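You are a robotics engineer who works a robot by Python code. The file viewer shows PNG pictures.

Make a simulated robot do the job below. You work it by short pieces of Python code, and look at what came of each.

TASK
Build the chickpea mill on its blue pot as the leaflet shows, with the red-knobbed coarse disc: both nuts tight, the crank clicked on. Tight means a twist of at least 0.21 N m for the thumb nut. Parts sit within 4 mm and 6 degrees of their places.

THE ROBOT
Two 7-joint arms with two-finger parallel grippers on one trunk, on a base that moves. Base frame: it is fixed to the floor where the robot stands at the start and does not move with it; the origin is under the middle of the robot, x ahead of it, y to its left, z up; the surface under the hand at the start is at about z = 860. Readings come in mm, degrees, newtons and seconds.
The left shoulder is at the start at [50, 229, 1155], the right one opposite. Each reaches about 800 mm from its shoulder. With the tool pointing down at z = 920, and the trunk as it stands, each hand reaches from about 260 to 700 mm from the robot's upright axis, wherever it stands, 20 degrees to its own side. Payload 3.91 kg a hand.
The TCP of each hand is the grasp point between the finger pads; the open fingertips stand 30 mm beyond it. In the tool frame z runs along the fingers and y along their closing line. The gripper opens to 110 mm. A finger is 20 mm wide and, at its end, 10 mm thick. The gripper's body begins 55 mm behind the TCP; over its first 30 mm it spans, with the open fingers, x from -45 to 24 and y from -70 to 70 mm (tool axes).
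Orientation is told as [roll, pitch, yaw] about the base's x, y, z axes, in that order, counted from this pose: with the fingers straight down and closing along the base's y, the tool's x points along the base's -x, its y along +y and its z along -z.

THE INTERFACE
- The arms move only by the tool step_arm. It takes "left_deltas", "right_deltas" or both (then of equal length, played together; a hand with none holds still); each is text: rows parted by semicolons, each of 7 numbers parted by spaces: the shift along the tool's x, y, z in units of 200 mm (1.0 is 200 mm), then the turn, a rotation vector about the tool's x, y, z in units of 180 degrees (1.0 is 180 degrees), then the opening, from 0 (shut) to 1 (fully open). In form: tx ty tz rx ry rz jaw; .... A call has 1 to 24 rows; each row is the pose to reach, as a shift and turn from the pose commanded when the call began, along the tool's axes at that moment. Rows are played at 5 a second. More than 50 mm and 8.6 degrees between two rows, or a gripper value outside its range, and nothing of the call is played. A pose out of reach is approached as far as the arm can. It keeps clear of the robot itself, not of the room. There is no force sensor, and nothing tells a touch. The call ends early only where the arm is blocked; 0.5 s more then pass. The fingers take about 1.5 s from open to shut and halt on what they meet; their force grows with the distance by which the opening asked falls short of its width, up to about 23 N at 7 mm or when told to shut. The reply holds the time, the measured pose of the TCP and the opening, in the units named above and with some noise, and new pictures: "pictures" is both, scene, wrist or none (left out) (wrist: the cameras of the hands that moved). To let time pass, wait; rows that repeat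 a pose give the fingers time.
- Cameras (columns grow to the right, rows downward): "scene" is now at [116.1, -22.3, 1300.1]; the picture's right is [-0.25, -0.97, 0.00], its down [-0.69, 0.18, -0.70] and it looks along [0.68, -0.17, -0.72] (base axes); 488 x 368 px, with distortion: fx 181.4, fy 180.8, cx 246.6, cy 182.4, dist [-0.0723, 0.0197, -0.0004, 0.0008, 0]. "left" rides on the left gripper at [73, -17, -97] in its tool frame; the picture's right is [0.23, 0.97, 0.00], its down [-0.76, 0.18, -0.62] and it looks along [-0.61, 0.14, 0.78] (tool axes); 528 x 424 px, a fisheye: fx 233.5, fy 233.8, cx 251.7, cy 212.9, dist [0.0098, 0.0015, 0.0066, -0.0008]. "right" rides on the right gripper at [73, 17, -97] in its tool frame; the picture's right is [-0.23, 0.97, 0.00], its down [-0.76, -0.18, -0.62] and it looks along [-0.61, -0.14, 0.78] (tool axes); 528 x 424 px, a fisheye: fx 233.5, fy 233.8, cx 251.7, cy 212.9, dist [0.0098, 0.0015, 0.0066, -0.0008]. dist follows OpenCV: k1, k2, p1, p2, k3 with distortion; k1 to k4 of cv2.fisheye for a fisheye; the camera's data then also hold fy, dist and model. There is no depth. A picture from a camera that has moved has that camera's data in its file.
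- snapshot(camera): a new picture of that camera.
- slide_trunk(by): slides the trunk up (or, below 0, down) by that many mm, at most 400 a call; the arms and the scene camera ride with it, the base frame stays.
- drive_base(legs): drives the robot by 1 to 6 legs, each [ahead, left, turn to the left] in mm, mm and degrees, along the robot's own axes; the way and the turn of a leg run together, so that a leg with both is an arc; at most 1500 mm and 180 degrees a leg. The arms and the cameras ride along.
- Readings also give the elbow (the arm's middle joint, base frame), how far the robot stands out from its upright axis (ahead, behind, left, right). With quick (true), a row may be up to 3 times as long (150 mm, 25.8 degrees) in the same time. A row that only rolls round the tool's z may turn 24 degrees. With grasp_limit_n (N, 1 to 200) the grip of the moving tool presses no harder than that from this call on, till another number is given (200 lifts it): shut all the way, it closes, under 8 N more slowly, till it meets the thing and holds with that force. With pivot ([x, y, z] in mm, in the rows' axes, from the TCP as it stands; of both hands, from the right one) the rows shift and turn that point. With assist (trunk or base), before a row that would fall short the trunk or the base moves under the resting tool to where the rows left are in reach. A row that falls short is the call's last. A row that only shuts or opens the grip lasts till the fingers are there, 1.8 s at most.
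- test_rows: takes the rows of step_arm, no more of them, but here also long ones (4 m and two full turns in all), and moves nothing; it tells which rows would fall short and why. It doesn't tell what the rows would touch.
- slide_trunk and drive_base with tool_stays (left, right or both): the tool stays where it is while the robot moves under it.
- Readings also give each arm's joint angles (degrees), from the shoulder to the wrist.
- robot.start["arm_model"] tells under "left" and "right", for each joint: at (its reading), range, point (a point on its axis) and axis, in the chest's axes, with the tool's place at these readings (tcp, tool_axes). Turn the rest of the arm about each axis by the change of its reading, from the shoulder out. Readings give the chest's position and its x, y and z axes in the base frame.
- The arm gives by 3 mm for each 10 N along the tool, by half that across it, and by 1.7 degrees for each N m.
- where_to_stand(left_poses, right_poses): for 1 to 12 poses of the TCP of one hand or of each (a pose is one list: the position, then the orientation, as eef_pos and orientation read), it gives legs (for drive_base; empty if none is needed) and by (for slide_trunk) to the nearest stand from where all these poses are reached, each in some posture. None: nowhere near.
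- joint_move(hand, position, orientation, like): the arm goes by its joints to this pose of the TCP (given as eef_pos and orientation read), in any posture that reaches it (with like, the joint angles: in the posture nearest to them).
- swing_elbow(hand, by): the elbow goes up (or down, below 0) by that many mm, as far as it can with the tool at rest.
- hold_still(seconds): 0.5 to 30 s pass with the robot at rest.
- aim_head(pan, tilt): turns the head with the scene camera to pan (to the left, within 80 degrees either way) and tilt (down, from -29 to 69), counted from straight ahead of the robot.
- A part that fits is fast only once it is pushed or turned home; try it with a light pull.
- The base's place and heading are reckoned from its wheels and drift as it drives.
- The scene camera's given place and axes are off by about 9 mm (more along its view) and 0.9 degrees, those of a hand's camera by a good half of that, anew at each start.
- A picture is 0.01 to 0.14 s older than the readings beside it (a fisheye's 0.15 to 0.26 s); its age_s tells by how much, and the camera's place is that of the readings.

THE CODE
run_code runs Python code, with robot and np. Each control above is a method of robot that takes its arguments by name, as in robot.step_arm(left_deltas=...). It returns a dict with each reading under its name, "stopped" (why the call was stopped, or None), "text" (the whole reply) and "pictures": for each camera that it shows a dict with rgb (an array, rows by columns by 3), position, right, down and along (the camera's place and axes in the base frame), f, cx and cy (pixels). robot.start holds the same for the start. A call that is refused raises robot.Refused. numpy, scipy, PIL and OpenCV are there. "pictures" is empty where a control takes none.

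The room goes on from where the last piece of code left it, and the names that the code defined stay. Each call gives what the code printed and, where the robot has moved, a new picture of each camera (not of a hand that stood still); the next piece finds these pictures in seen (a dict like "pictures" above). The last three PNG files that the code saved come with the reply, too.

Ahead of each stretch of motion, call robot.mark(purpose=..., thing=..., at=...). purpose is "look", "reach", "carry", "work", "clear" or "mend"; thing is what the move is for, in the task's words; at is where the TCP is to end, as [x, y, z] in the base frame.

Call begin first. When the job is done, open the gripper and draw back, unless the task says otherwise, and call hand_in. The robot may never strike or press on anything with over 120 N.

Request:
begin()

```text
The code runs in /workdir/runs/start0.
clock: 0.0
left_eef_pos: [456.2, 24.9, 1190.1]
left_orientation: [0.0, 0.0, 0.1]
left_finger_gap: 110.2
left_joint angles: [115.6, 13.2, -84.8, 75.5, -67.9, 106.2, -113.3]
left_elbow: [327.8, 279.4, 1290.4]
right_eef_pos: [375.2, -332.6, 999.9]
right_orientation: [-0.1, 0.0, 0.0]
right_finger_gap: 109.7
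right_joint angles: [-27.6, 120.1, 21.1, 119.3, 109.5, -69.3, 38.3]
right_elbow: [140.6, -492.8, 1288.5]
trunk travel left (down, up): [-375.0, 128.0]
robot x, y, heading: [1.3, -5.4, 0.3]
stands out: [501.0, 295.0, 344.0, 568.0]
chest position: [0.1, -0.2, 1154.3]
chest axes: [[1.0, 0.0, 0.0], [0.0, 1.0, 0.0], [0.0, 0.0, 1.0]]
head pan, tilt: [-14.5, 45.7]
at 0 s; pictures: scene, right, left
```

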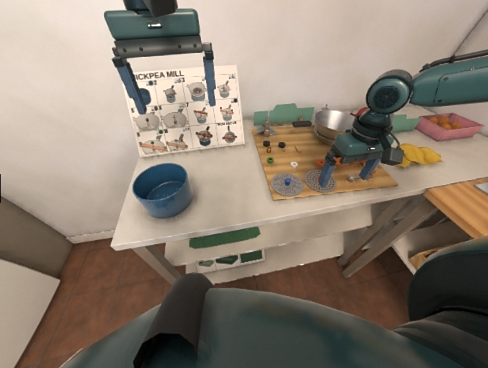

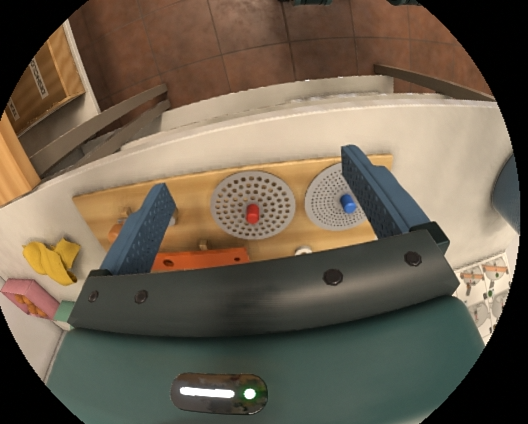

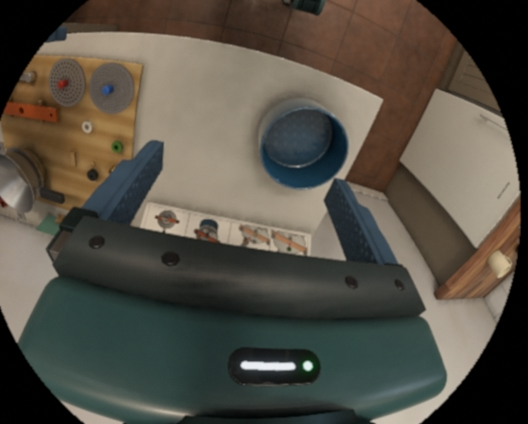

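```python
import cv2, numpy as np
from PIL import Image
print(robot.start.keys())
P=robot.start['pictures']
for k,v in P.items():
    print(k,{a:b for a,b in v.items() if a!='rgb'})
print(robot.start['text'])
print(robot.start['arm_model'])
def crop(img,x0,y0,x1,y1,s,name):
    c=img[y0:y1,x0:x1]
    c=cv2.resize(c,None,fx=s,fy=s,interpolation=cv2.INTER_CUBIC)
    Image.fromarray(c).save(name)
crop(P['scene']['rgb'],115,55,255,165,8,'a.png')
crop(P['scene']['rgb'],240,90,420,210,6,'b.png')
crop(P['left']['rgb'],0,40,180,240,5,'c.png')
```

```text
dict_keys(['stopped', 'text', 'clock', 'left_eef_pos', 'left_orientation', 'left_finger_gap', 'left_joint angles', 'left_elbow', 'right_eef_pos', 'right_orientation', 'right_finger_gap', 'right_joint angles', 'right_elbow', 'trunk travel left (down, up)', 'robot x, y, heading', 'stands out', 'chest position', 'chest axes', 'head pan, tilt', 'pictures', 'arm_model'])
scene {'position': array([ 116.1,  -22.3, 1300.1]), 'right': array([-0.2496, -0.9683,  0.    ]), 'down': array([-0.6935,  0.1788, -0.6979]), 'along': array([ 0.6758, -0.1742, -0.7162]), 'f': 181.4, 'cx': 246.6, 'cy': 182.4, 'fy': 180.8, 'dist': array([-0.0723,  0.0197, -0.0004,  0.0008,  0.    ]), 'model': 'radial', 'age_s': 0.019}
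right {'position': array([ 302.8, -315.2, 1096.6]), 'right': array([0.2264, 0.974 , 0.0017]), 'down': array([ 0.7617, -0.1782,  0.623 ]), 'along': array([ 0.6071, -0.1397, -0.7822]), 'f': 233.5, 'cx': 251.7, 'cy': 212.9, 'fy': 233.8, 'dist': array([ 0.0098,  0.0015,  0.0066, -0.0008]), 'model': 'fisheye', 'age_s': 0.244}
left {'position': array([ 382.9,    7.1, 1287.4]), 'right': array([-2.282e-01,  9.736e-01, -3.000e-04]), 'down': array([0.7602, 0.1784, 0.6247]), 'along': array([ 0.6083,  0.1423, -0.7809]), 'f': 233.5, 'cx': 251.7, 'cy': 212.9, 'fy': 233.8, 'dist': array([ 0.0098,  0.0015,  0.0066, -0.0008]), 'model': 'fisheye', 'age_s': 0.179}
clock: 0.0
left_eef_pos: [456.2, 24.9, 1190.1]
left_orientation: [0.0, 0.0, 0.1]
left_finger_gap: 110.2
left_joint angles: [115.6, 13.2, -84.8, 75.5, -67.9, 106.2, -113.3]
left_elbow: [327.8, 279.4, 1290.4]
right_eef_pos: [375.2, -332.6, 999.9]
right_orientation: [-0.1, 0.0, 0.0]
right_finger_gap: 109.7
right_joint angles: [-27.6, 120.1, 21.1, 119.3, 109.5, -69.3, 38.3]
right_elbow: [140.6, -492.8, 1288.5]
trunk travel left (down, up): [-375.0, 128.0]
robot x, y, heading: [1.3, -5.4, 0.3]
stands out: [501.0, 295.0, 344.0, 568.0]
chest position: [0.1, -0.2, 1154.3]
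chest axes: [[1.0, 0.0, 0.0], [0.0, 1.0, 0.0], [0.0, 0.0, 1.0]]
head pan, tilt: [-14.5, 45.7]
{'left': {'at': [115.58, 13.22, -84.8, 75.51, -67.88, 106.18, -113.28], 'range': [[-66.0, 170.0], [-23.0, 147.0], [-147.0, 147.0], [2.0, 144.0], [-164.0, 164.0], [-115.0, 115.0], [-172.0, 172.0]], 'point': [[50.0, 164.6, 0.0], [50.0, 229.0, 0.0], [131.7, 250.3, 39.1], [325.5, 280.5, 133.9], [378.3, 205.2, 168.0], [455.9, 25.3, 225.0], [456.0, 25.3, 170.0]], 'axis': [[0.0, -1.0, 0.0], [-0.4317, 0.0, 0.902], [-0.8781, -0.2287, -0.4203], [0.4486, -0.0882, -0.8894], [-0.3807, 0.8815, -0.2794], [0.918, 0.3966, 0.0003], [-0.0006, 0.0006, 1.0]], 'slides': [False, False, False, False, False, False, False], 'tcp': [456.0, 25.2, 35.0], 'tool_axes': [[-1.0, -0.0015, -0.0006], [-0.0015, 1.0, -0.0006], [0.0006, -0.0006, -1.0]]}, 'right': {'at': [-27.56, 120.07, 21.09, 119.25, 109.47, -69.32, 38.28], 'range': [[-66.0, 170.0], [-23.0, 147.0], [-147.0, 147.0], [2.0, 144.0], [-164.0, 164.0], [-115.0, 115.0], [-172.0, 172.0]], 'point': [[50.0, -164.6, 0.0], [50.0, -229.0, 0.0], [71.6, -309.5, 41.3], [141.3, -493.7, 134.6], [225.3, -451.3, 106.9], [375.1, -333.0, 35.0], [375.0, -332.9, -20.0]], 'axis': [[0.0, -1.0, 0.0], [-0.8865, 0.0, 0.4627], [0.2318, -0.8654, 0.4442], [0.0546, 0.4675, 0.8823], [0.7341, 0.5802, -0.3528], [0.6199, -0.7846, -0.0005], [-0.0001, 0.0005, -1.0]], 'slides': [False, False, False, False, False, False, False], 'tcp': [375.0, -332.9, -155.0], 'tool_axes': [[-1.0, -0.0006, 0.0001], [-0.0006, 1.0, 0.0005], [-0.0001, 0.0005, -1.0]]}}
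at 0 s; pictures: a.png, b.png, c.png
```

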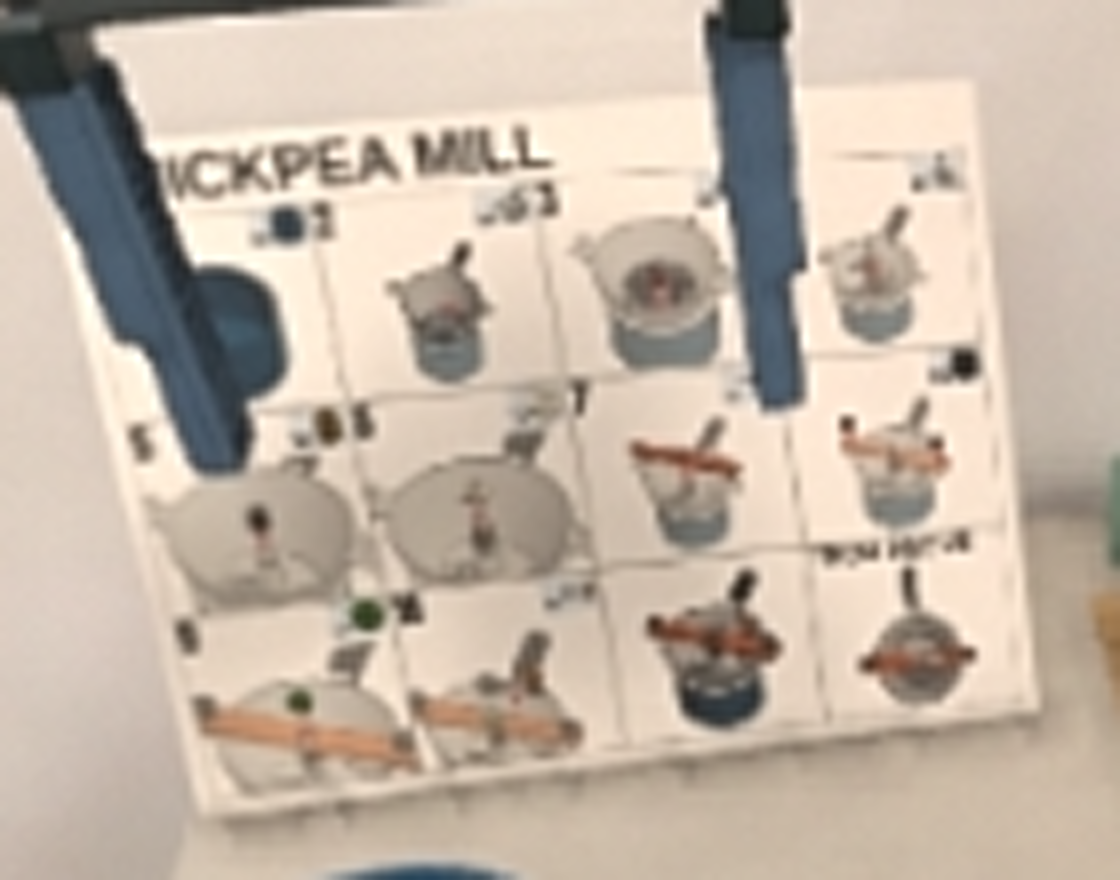

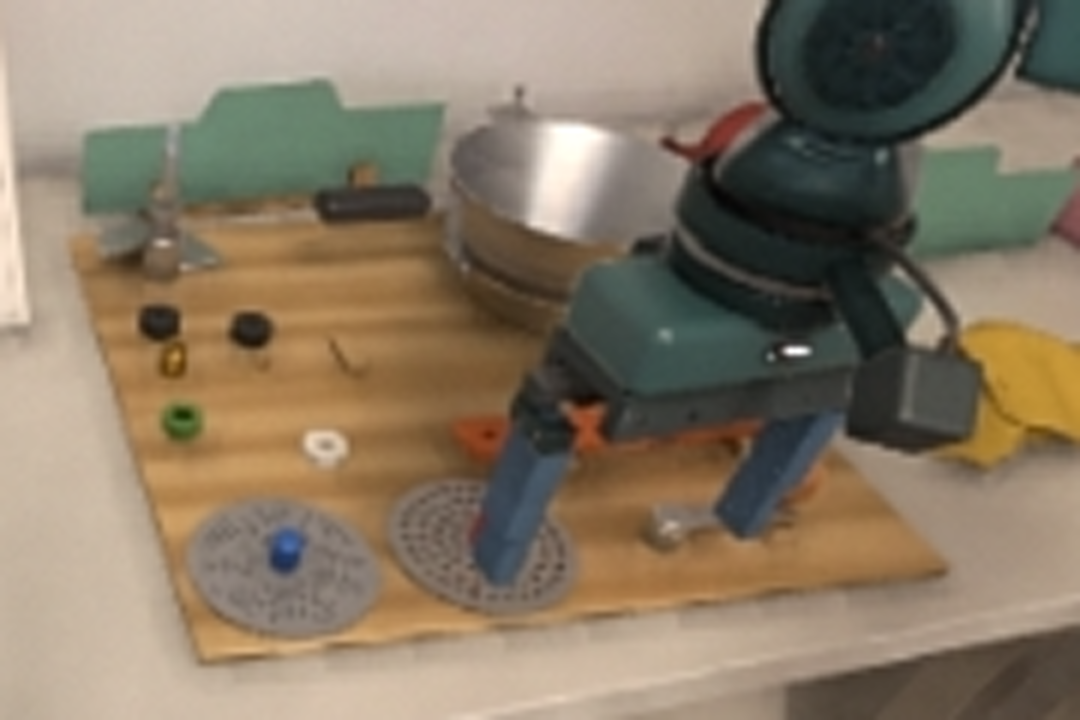

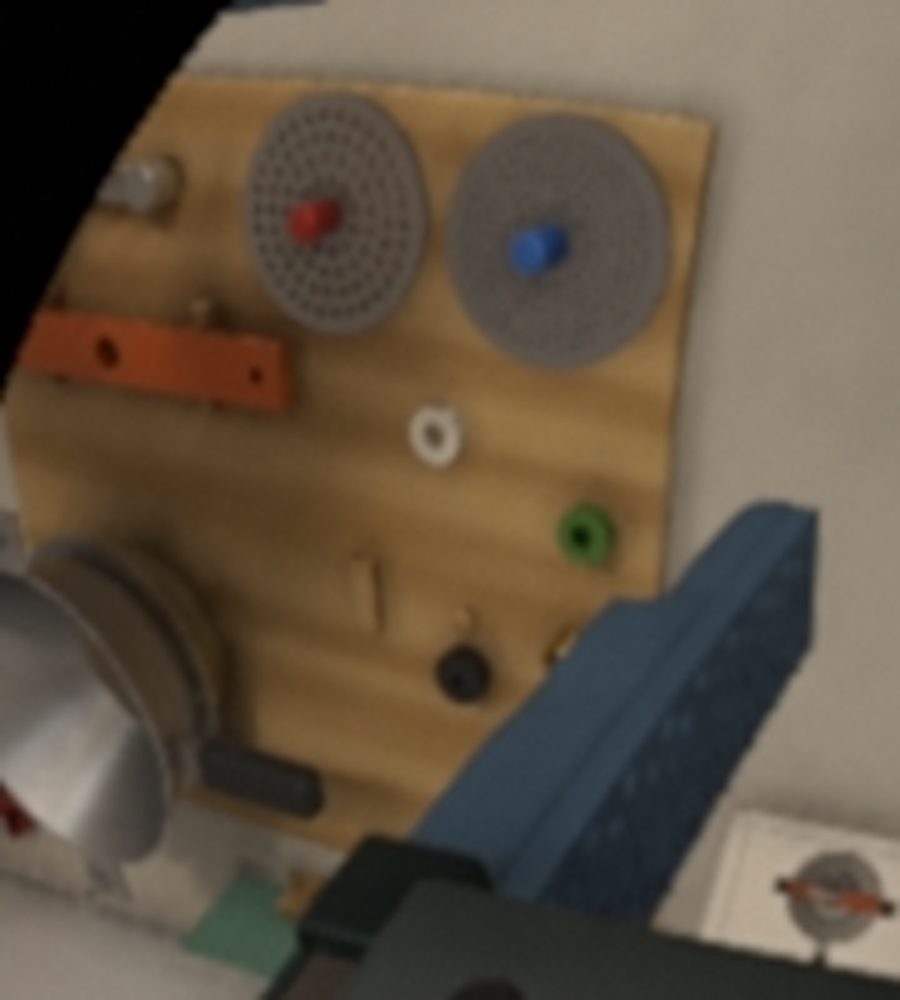

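```python
from scipy.spatial.transform import Rotation as Rot
np.set_printoptions(precision=1,suppress=True,linewidth=150)
def K_(c): return np.array([[c['f'],0,c['cx']],[0,c['fy'],c['cy']],[0,0,1.]])
def Rc(c):
    M=np.array([c['right'],c['down'],c['along']]).T
    u,s,vt=np.linalg.svd(M); return u@vt
def rays(c,uv):
    uv=np.array(uv,float).reshape(-1,1,2)
    if c['model']=='fisheye':
        x=(uv[:,0,0]-c['cx'])/c['f']; y=(uv[:,0,1]-c['cy'])/c['fy']
        td=np.hypot(x,y); th=td.copy(); k=c['dist']
        for i in range(20):
            th=td/(1+k[0]*th**2+k[1]*th**4+k[2]*th**6+k[3]*th**8)
        s=np.sin(th)/np.maximum(td,1e-9)
        d=np.stack([x*s,y*s,np.cos(th)],1)
    else:
        n=cv2.undistortPointsIter(uv,K_(c),np.array(c['dist'],float),None,None,(3,50,1e-9)).reshape(-1,2)
        d=np.c_[n,np.ones(len(n))]; d/=np.linalg.norm(d,axis=1)[:,None]
    return d@Rc(c).T
def proj(c,X):
    X=np.array(X,float).reshape(-1,3); p=(X-c['position'])@Rc(c)
    if c['model']=='fisheye':
        r=np.hypot(p[:,0],p[:,1]); th=np.arctan2(r,p[:,2]); k=c['dist']
        td=th*(1+k[0]*th**2+k[1]*th**4+k[2]*th**6+k[3]*th**8)
        s=td/np.maximum(r,1e-9)
        return np.c_[c['cx']+c['f']*p[:,0]*s,c['cy']+c['fy']*p[:,1]*s]
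    x=p[:,0]/p[:,2]; y=p[:,1]/p[:,2]; r2=x*x+y*y; k1,k2,p1,p2,k3=c['dist']
    g=1+k1*r2+k2*r2**2+k3*r2**3
    return np.c_[c['cx']+c['f']*(x*g+2*p1*x*y+p2*(r2+2*x*x)),c['cy']+c['fy']*(y*g+p1*(r2+2*y*y)+2*p2*x*y)]
def onz(c,uv,z):
    d=rays(c,uv); t=(z-c['position'][2])/d[:,2]
    return c['position']+d*t[:,None]
def tri(obs):
    A=np.zeros((3,3)); b=np.zeros(3); L=[]
    for c,uv in obs:
        d=rays(c,uv)[0]; M=np.eye(3)-np.outer(d,d); A+=M; b+=M@c['position']; L.append((M,c['position']))
    X=np.linalg.solve(A,b)
    return X,[round(float(np.linalg.norm(M@(X-p))),1) for M,p in L]
def avg(cam,n=8):
    L=[]; pos=[]
    for i in range(n):
        r=robot.snapshot(camera=cam); c=r['pictures'][cam]; L.append(c['rgb'].astype(np.float32)); pos.append([c['position'],c['right'],c['down'],c['along']])
    c=dict(c); c['rgb']=np.clip(np.mean(L,0)+.5,0,255).astype(np.uint8)
    m=np.mean(pos,0); c['position'],c['right'],c['down'],c['along']=m
    return c
def rect(c,O,ex,ey,w,h,s,name=None):
    # orthographic view of plane O + a ex + b ey
    a,b=np.meshgrid(np.arange(int(w*s))/s,np.arange(int(h*s))/s)
    X=np.array(O,float)+a[...,None]*np.array(ex,float)+b[...,None]*np.array(ey,float)
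    uv=proj(c,X.reshape(-1,3)).reshape(a.shape+(2,)).astype(np.float32)
    im=cv2.remap(c['rgb'],uv[...,0],uv[...,1],cv2.INTER_CUBIC)
    if name: Image.fromarray(im).save(name)
    return im
def top(c,x0,x1,y0,y1,z,s,name=None,grid=50):
    # top view: up = +x, left = +y
    im=rect(c,[x1,y1,z],[0,-1,0],[-1,0,0],y1-y0,x1-x0,s).copy()
    if grid:
        for x in np.arange(np.ceil(x0/grid)*grid,x1,grid):
            r=int((x1-x)*s); cv2.line(im,(0,r),(12,r),(255,255,0),1); cv2.putText(im,str(int(x)),(14,r+4),0,.4,(255,255,0),1)
            for y in np.arange(np.ceil(y0/grid)*grid,y1,grid):
                cv2.drawMarker(im,(int((y1-y)*s),r),(0,255,255),cv2.MARKER_CROSS,7,1)
        for y in np.arange(np.ceil(y0/grid)*grid,y1,grid):
            q=int((y1-y)*s); cv2.line(im,(q,0),(q,12),(255,255,0),1); cv2.putText(im,str(int(y)),(q-15,24),0,.4,(255,255,0),1)
    if name: Image.fromarray(im).save(name)
    return im
S0=avg('scene'); L0=avg('left'); R0=avg('right')
print(S0['position'],L0['position'],R0['position'])
print('leaflet bottom',onz(S0,[[140,157],[245,144]],860))
print('table corner',onz(S0,[[111,246],[440,188]],860))
top(S0,200,750,-750,250,860,1.2,'a.png')
top(L0,200,750,-750,250,860,1.2,'b.png')
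top(R0,200,750,-750,250,860,1.2,'c.png')
```

```text
[ 116.1  -22.3 1300.1] [ 382.9    7.1 1287.4] [ 302.8 -315.2 1096.6]
leaflet bottom [[ 778.3  252.5  860. ]
 [ 756.5 -180.3  860. ]]
table corner [[ 394.5  271.6  860. ]
 [ 336.4 -774.3  860. ]]
at 0 s; pictures: a.png, b.png, c.png
```

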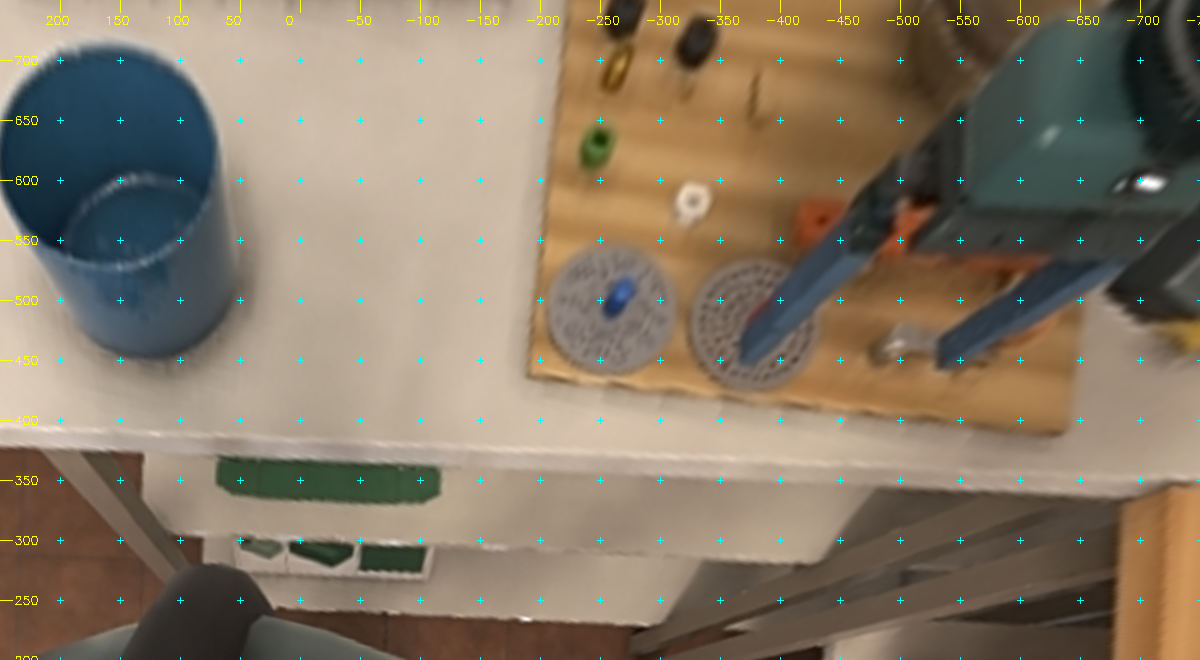

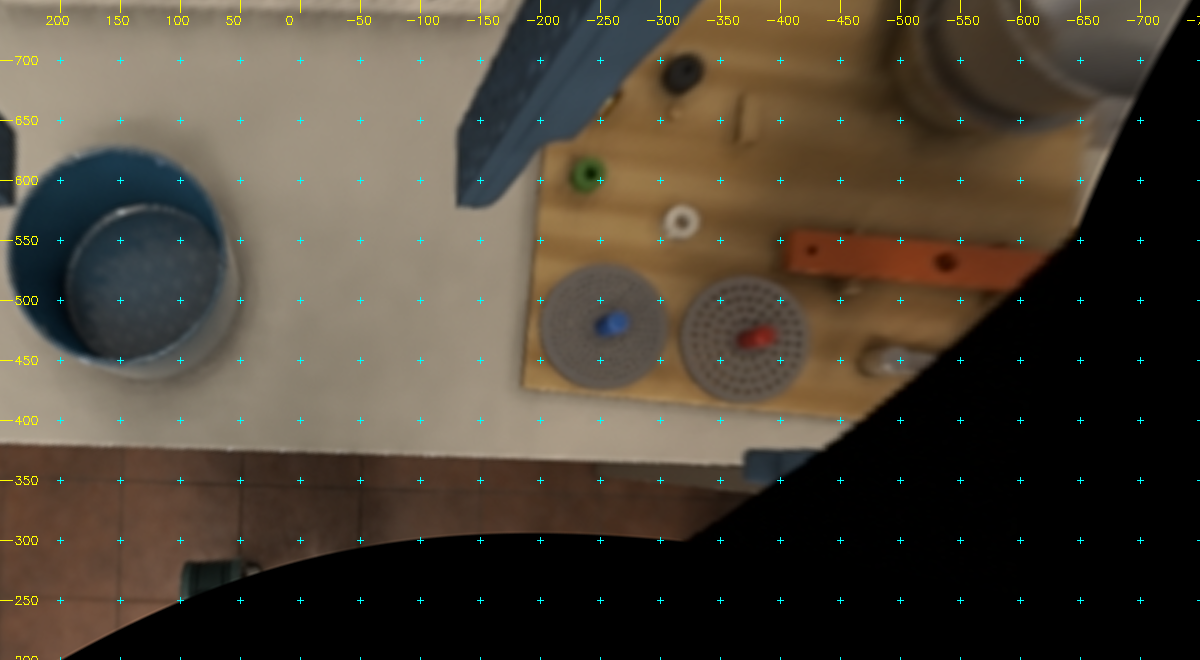

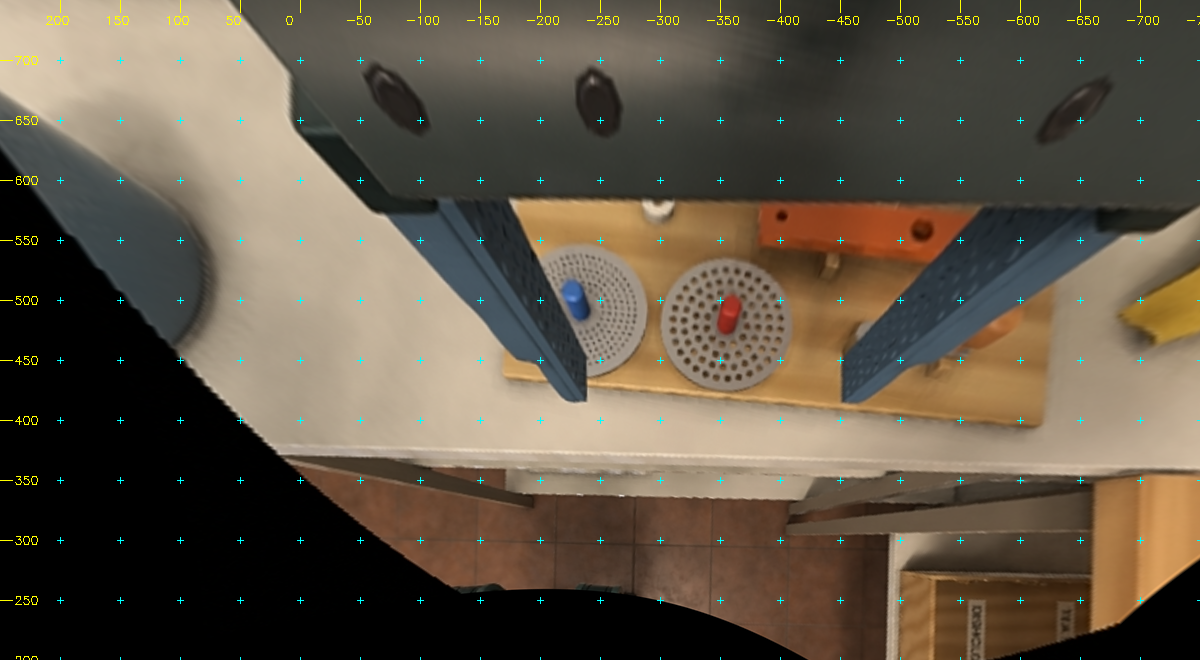

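```python
def zoom(c,x0,y0,x1,y1,s,name,step=10,pts=None):
    img=c['rgb'] if isinstance(c,dict) else c
    M=np.array([[1/s,0,x0],[0,1/s,y0]],float)
    im=cv2.warpAffine(img,M,(int((x1-x0)*s),int((y1-y0)*s)),flags=cv2.INTER_CUBIC|cv2.WARP_INVERSE_MAP)
    if step:
        for x in range(int(np.ceil(x0/step)*step),int(x1),step):
            q=int((x-x0)*s); cv2.line(im,(q,0),(q,8),(255,255,0),1); cv2.putText(im,str(x),(q-12,20),0,.38,(255,255,0),1)
        for y in range(int(np.ceil(y0/step)*step),int(y1),step):
            q=int((y-y0)*s); cv2.line(im,(0,q),(8,q),(255,255,0),1); cv2.putText(im,str(y),(10,q+4),0,.38,(255,255,0),1)
    if pts is not None:
        for p in np.array(pts).reshape(-1,2):
            cv2.circle(im,(int(round((p[0]-x0)*s)),int(round((p[1]-y0)*s))),1,(255,0,255),-1)
    if name: Image.fromarray(im).save(name)
    return im
print('leaf BR',tri([(S0,[244.7,144.3]),(L0,[146,202.5])]))
print('leaf BL',tri([(S0,[140,157.5]),(L0,[311.5,234])]))
print('board FL',tri([(S0,[273.3,200]),(L0,[142.5,64]),(R0,[392,155])]))
print('blue knob',tri([(S0,[287.8,180]),(L0,[106.3,90]),(R0,[351,207])]))
print('red knob',tri([(L0,[60.5,84.4]),(R0,[252.3,218])]))
print('table corner',tri([(S0,[111,246]),(L0,[383,99])]))
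zoom(S0,110,50,260,170,7,'a.png')
zoom(L0,0,30,400,260,3,'b.png',20)
zoom(R0,60,130,420,290,3.5,'c.png',20)
```

```text
leaf BR (array([ 734.6, -170.5,  871.9]), [3.6, 3.6])
leaf BL (array([712.2, 226.7, 902.2]), [0.9, 0.9])
board FL (array([ 425.6, -180.7,  876.7]), [3.5, 3.2, 1.9])
blue knob (array([ 471.6, -241.4,  900.2]), [5.2, 4.4, 1.3])
red knob (array([ 463.5, -351.3,  898.1]), [0.5, 0.5])
table corner (array([382. , 257.7, 879.5]), [0.7, 0.7])
at 0 s; pictures: a.png, b.png, c.png
```

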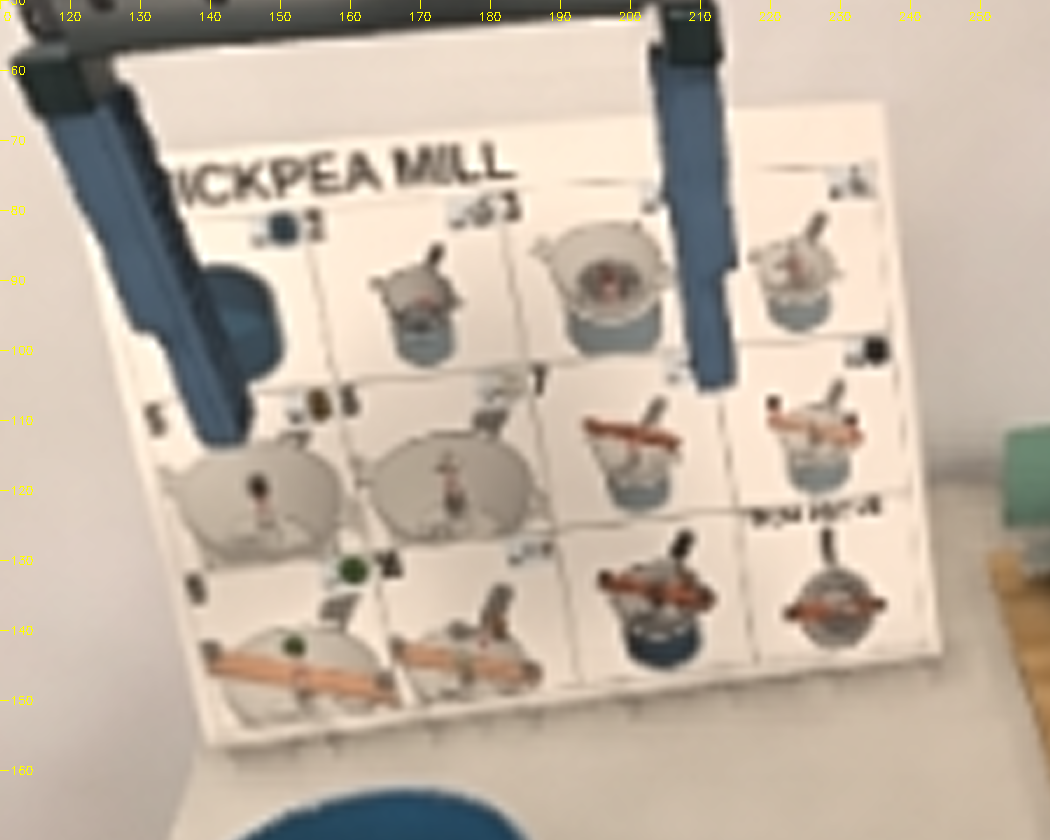

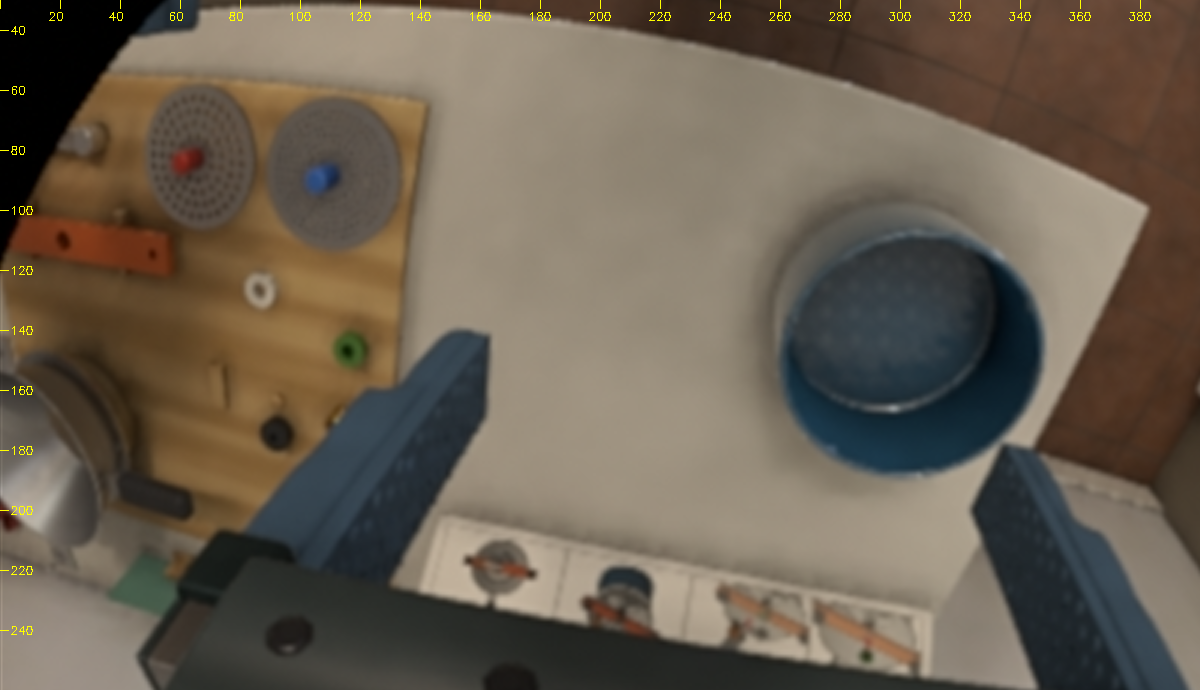

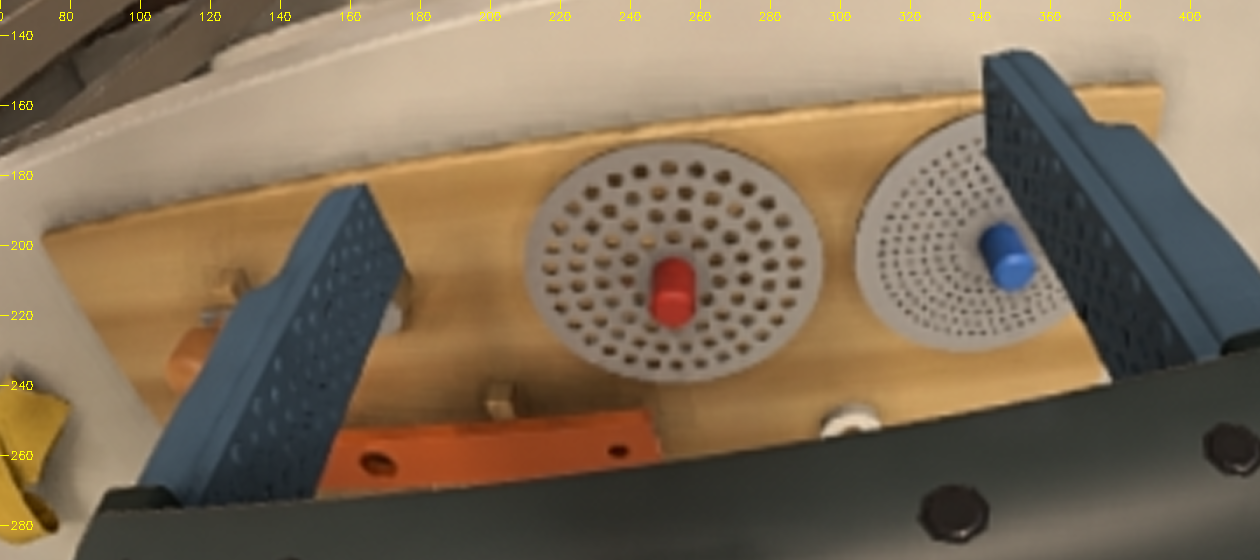

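```python
from scipy.spatial.transform import Slerp
R00=np.diag([-1.,1,-1])
def ori2R(o): return Rot.from_euler('xyz',o,degrees=True).as_matrix()@R00
def R2ori(R): return Rot.from_matrix(R@R00).as_euler('xyz',degrees=True)
last=robot.start
CMD={'left':[np.array([456.,25,1190]),ori2R([0,0,0]),110.],'right':[np.array([375.,-333,1000]),ori2R([0,0,0]),110.]}
CAMT={'left':(np.array([73,-17,-97.]),np.array([[0.2282,0.9736,0],[-0.7602,0.1784,-0.6247],[-0.6083,0.1423,0.7809]]).T),
      'right':(np.array([73,17,-97.]),np.array([[-0.2282,0.9736,0],[-0.7602,-0.1784,-0.6247],[-0.6083,-0.1423,0.7809]]).T)}
def camat(hand,p,R):
    c=dict(L0 if hand=='left' else R0); t,M=CAMT[hand]; A=R@M
    c['position']=np.array(p)+R@t; c['right'],c['down'],c['along']=A.T; return c
def asR(o): 
    o=np.array(o,float); return o if o.shape==(3,3) else ori2R(o)
def path(hand,wps,v=40,w=7.5,start=None,ease=True):
    # wps: list of (pos, ori, gap[, v]); None keeps. returns list of poses, one a row
    p,R,g=start or CMD[hand]; out=[]
    for k,wp in enumerate(wps):
        p1=p if wp[0] is None else np.array(wp[0],float); R1=R if wp[1] is None else asR(wp[1]); g1=g if wp[2] is None else wp[2]
        vv=wp[3] if len(wp)>3 else v
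        rv=Rot.from_matrix(R.T@R1).as_rotvec(); a=np.degrees(np.linalg.norm(rv))
        ww=w
        if np.linalg.norm(p1-p)<1e-6 and np.hypot(rv[0],rv[1])<1e-6: ww=wp[4] if len(wp)>4 else 20
        elif len(wp)>4: ww=wp[4]
        n=max(1,int(np.ceil(max(np.linalg.norm(p1-p)/vv,a/ww)-1e-6)))
        for i in range(1,n+1):
            t=i/n; out.append((p+(p1-p)*t,R@Rot.from_rotvec(rv*t).as_matrix(),g+(g1-g)*t))
        p,R,g=p1,R1,g1
    return out
def rows(hand,poses):
    p0,Ra,_=CMD[hand]; s=[]
    for p,R,g in poses:
        t=Ra.T@(p-p0)/200; r=Rot.from_matrix(Ra.T@R).as_rotvec()/np.pi
        s.append(' '.join('%.6f'%x for x in [*t,*r,np.clip(g/110,0,1)]))
    return '; '.join(s)
def meas(hand,r=None):
    r=r or last; return np.array(r[hand+'_eef_pos'],float),ori2R(r[hand+'_orientation'])
def report(r,hands):
    for h in hands:
        p,R=meas(h,r)
        print(h,'pos',p,'ori',np.array(r[h+'_orientation']),'gap',r[h+'_finger_gap'],'err',p-CMD[h][0],np.degrees(Rot.from_matrix(R@CMD[h][1].T).as_rotvec()),'j',np.array(r[h+'_joint angles']),'t',r['clock'])
    if r['stopped']: print('STOPPED',r['stopped'])
def play(left=None,right=None,quiet=False,**kw):
    global last
    D={h:list(p) for h,p in (('left',left),('right',right)) if p}
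    n=max(len(p) for p in D.values())
    for h in D: D[h]+= [D[h][-1]]*(n-len(D[h]))
    i=0
    while i<n:
        m=min(24,n-i)
        # keep the turn from the start of a call under 170 degrees
        for h in D:
            for j in range(m):
                if np.degrees(Rot.from_matrix(CMD[h][1].T@D[h][i+j][1]).magnitude())>172: m=max(j,1); break
        a={h+'_deltas':rows(h,D[h][i:i+m]) for h in D}
        last=robot.step_arm(**a,**kw)
        for h in D: CMD[h]=list(D[h][i+m-1])
        i+=m
        if last['stopped']:
            print(last['text']); break
    if not quiet or last['stopped']: report(last,D.keys())
    return last
def test(hand,poses):
    idx=np.unique(np.linspace(0,len(poses)-1,min(24,len(poses))).round().astype(int))
    r=robot.test_rows(**{hand+'_deltas':rows(hand,[poses[i] for i in idx])}); print(r['text'])
    return r
BR=np.array([737,-172,868.]); BL=onz(S0,[[140,157.5]],872)[0]; print(BL)
ex=(BR-BL)/np.linalg.norm(BR-BL); d=rays(S0,[[236.5,64.5]])[0]
t=((BR-S0['position'])@ex)/(d@ex); TR=S0['position']+t*d; print(TR,np.linalg.norm(TR-BR),np.linalg.norm(BR-BL))
for pit in (-45,-55,-65):
    p=np.array([560,45,1060.]); c=camat('left',p,ori2R([0,pit,0]))
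    print(pit,c['position'],proj(c,[BL,BR,[800,-175,1150],[810,235,1150]]))
    test('left',path('left',[(p,[0,pit,0],None)]))
```

```text
[756.8 244.5 872. ]
[ 889.5 -181.8 1134.1] 306.8824545446265 416.98920517968094
-45 [ 439.8   28.  1077. ] [[361.3 137.9]
 [119.4  78.6]
 [ 88.3 255.6]
 [325.1 294.2]]
every row is in reach
-55 [ 438.7   28.  1055.8] [[372.4 114.5]
 [119.4  51.1]
 [ 95.3 230.1]
 [326.4 268.8]]
every row is in reach
-65 [ 441.2   28.  1034.8] [[385.6  91.5]
 [117.7  23. ]
 [101.2 204.5]
 [329.2 243.7]]
every row is in reach
at 0 s; pictures: scene
```

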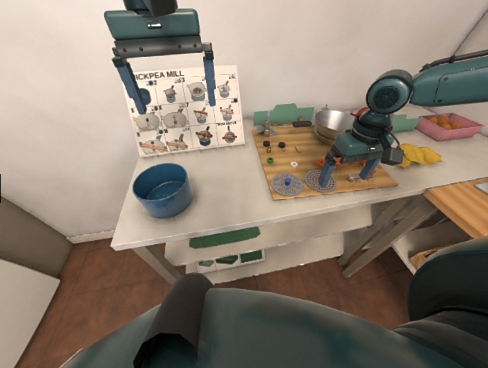

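```python
p=np.array([715,50,1100.]); o=[0,-44,0]
c=camat('left',p,ori2R(o)); print(c['position'],proj(c,[BL,BR,TR,TR+BL-BR]))
pl=path('left',[(p,o,None)])
r=test('left',pl)
if 'every row' in r['text']:
    robot.mark(purpose='look',thing='leaflet',at=list(p))
    play(left=pl)
    L1=avg('left'); S1=avg('scene')
    Image.fromarray(cv2.resize(L1['rgb'][::-1,::-1][130:424],None,fx=3,fy=3,interpolation=cv2.INTER_CUBIC)).save('a.png')
```

```text
[ 595.1   33.  1119.1] [[415.7  73.5]
 [ 95.3 -14.7]
 [ 65.  219.8]
 [343.8 271.4]]
every row is in reach
left pos [ 714.2   46.  1101.2] ori [  0.1 -43.8   0. ] gap 110.2 err [-0.8 -4.   1.2] [0.1 0.2 0.1] j [ 103.9    5.4 -101.5   50.1 -106.    60.9 -128.1] t 1.9
at 2 s; pictures: scene, left, a.png
```

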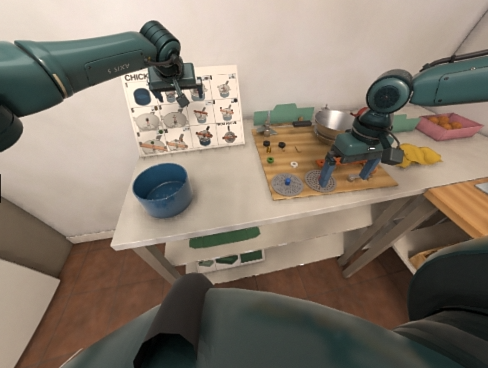

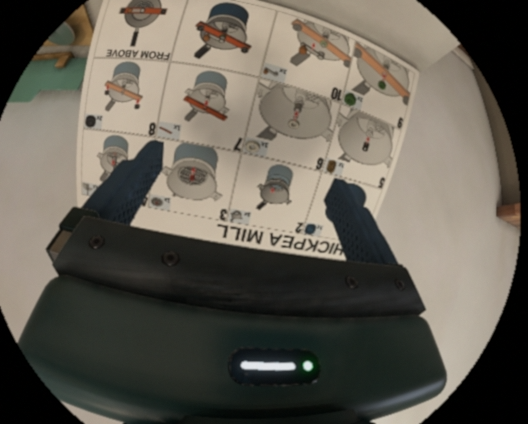

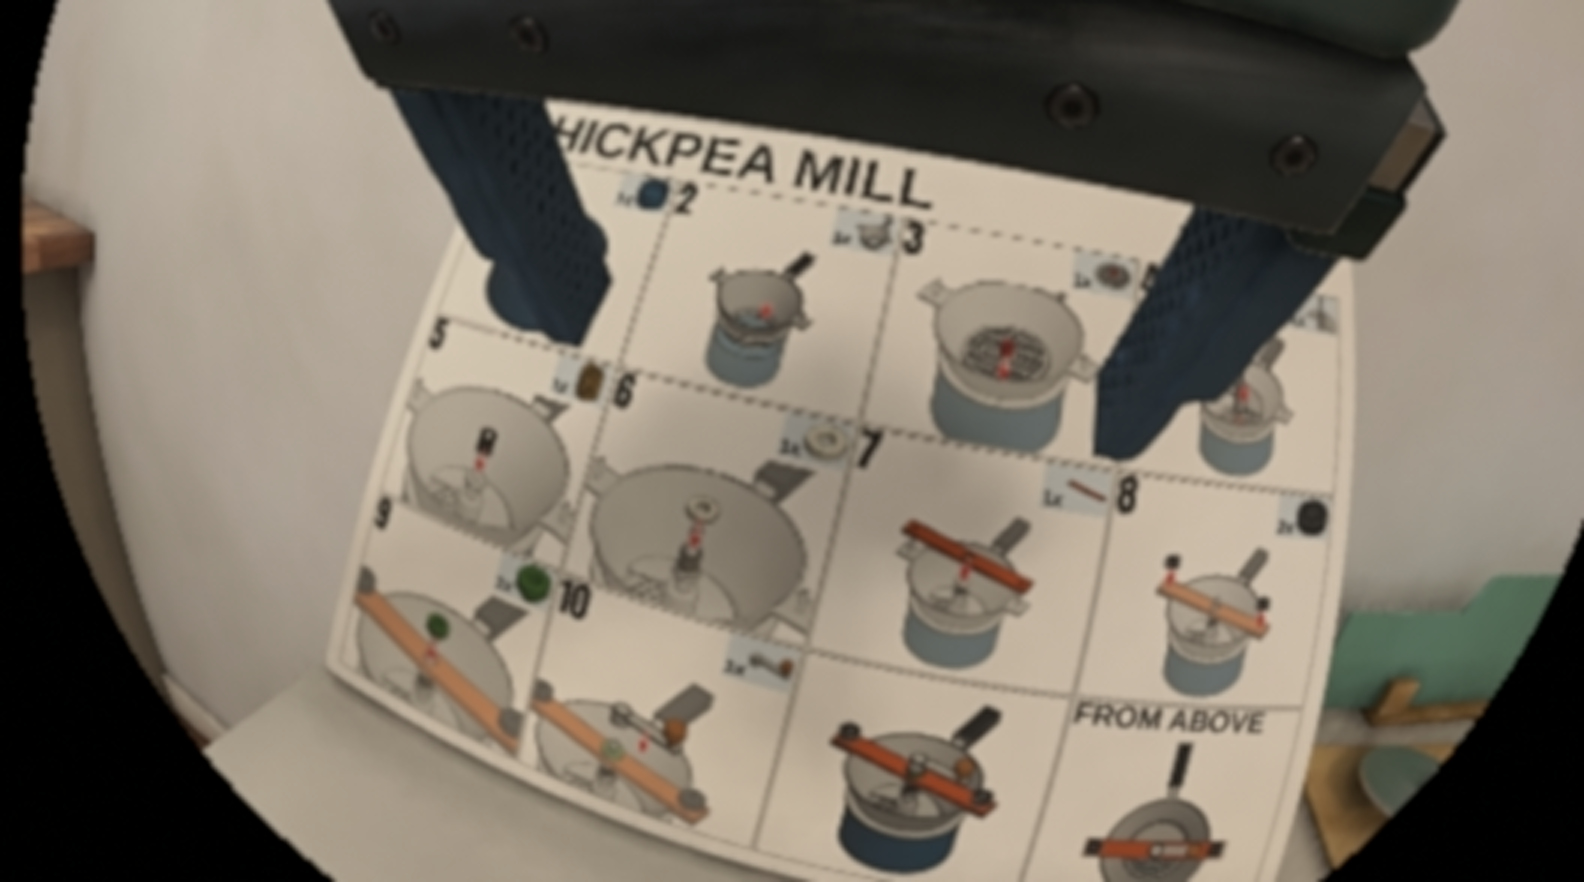

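```python
r=robot.snapshot(camera='left'); print(r['text'])
def sharp(c,sig=1.0,it=25):
    f=c['rgb'].astype(np.float32)+1; u=f.copy()
    for i in range(it):
        u*=cv2.GaussianBlur(f/np.maximum(cv2.GaussianBlur(u,(0,0),sig),1e-3),(0,0),sig)
    d=dict(c); d['rgb']=np.clip(u-1,0,255).astype(np.uint8); return d
L1=avg('left',24); L1s=sharp(L1,0.9,20)
ey=(BR-TR)/np.linalg.norm(BR-TR); O=TR+BL-BR
im=rect(L1s,O-ex*10,ex,ey,440,320,3.2,'a.png')
rect(L1s,O+ey*110-ex*10,ex,ey,230,210,5.5,'b.png')
rect(L1s,O+ey*110+ex*200,ex,ey,230,210,5.5,'c.png')
```

```text
taken
at 2 s; pictures: a.png, b.png, c.png
```

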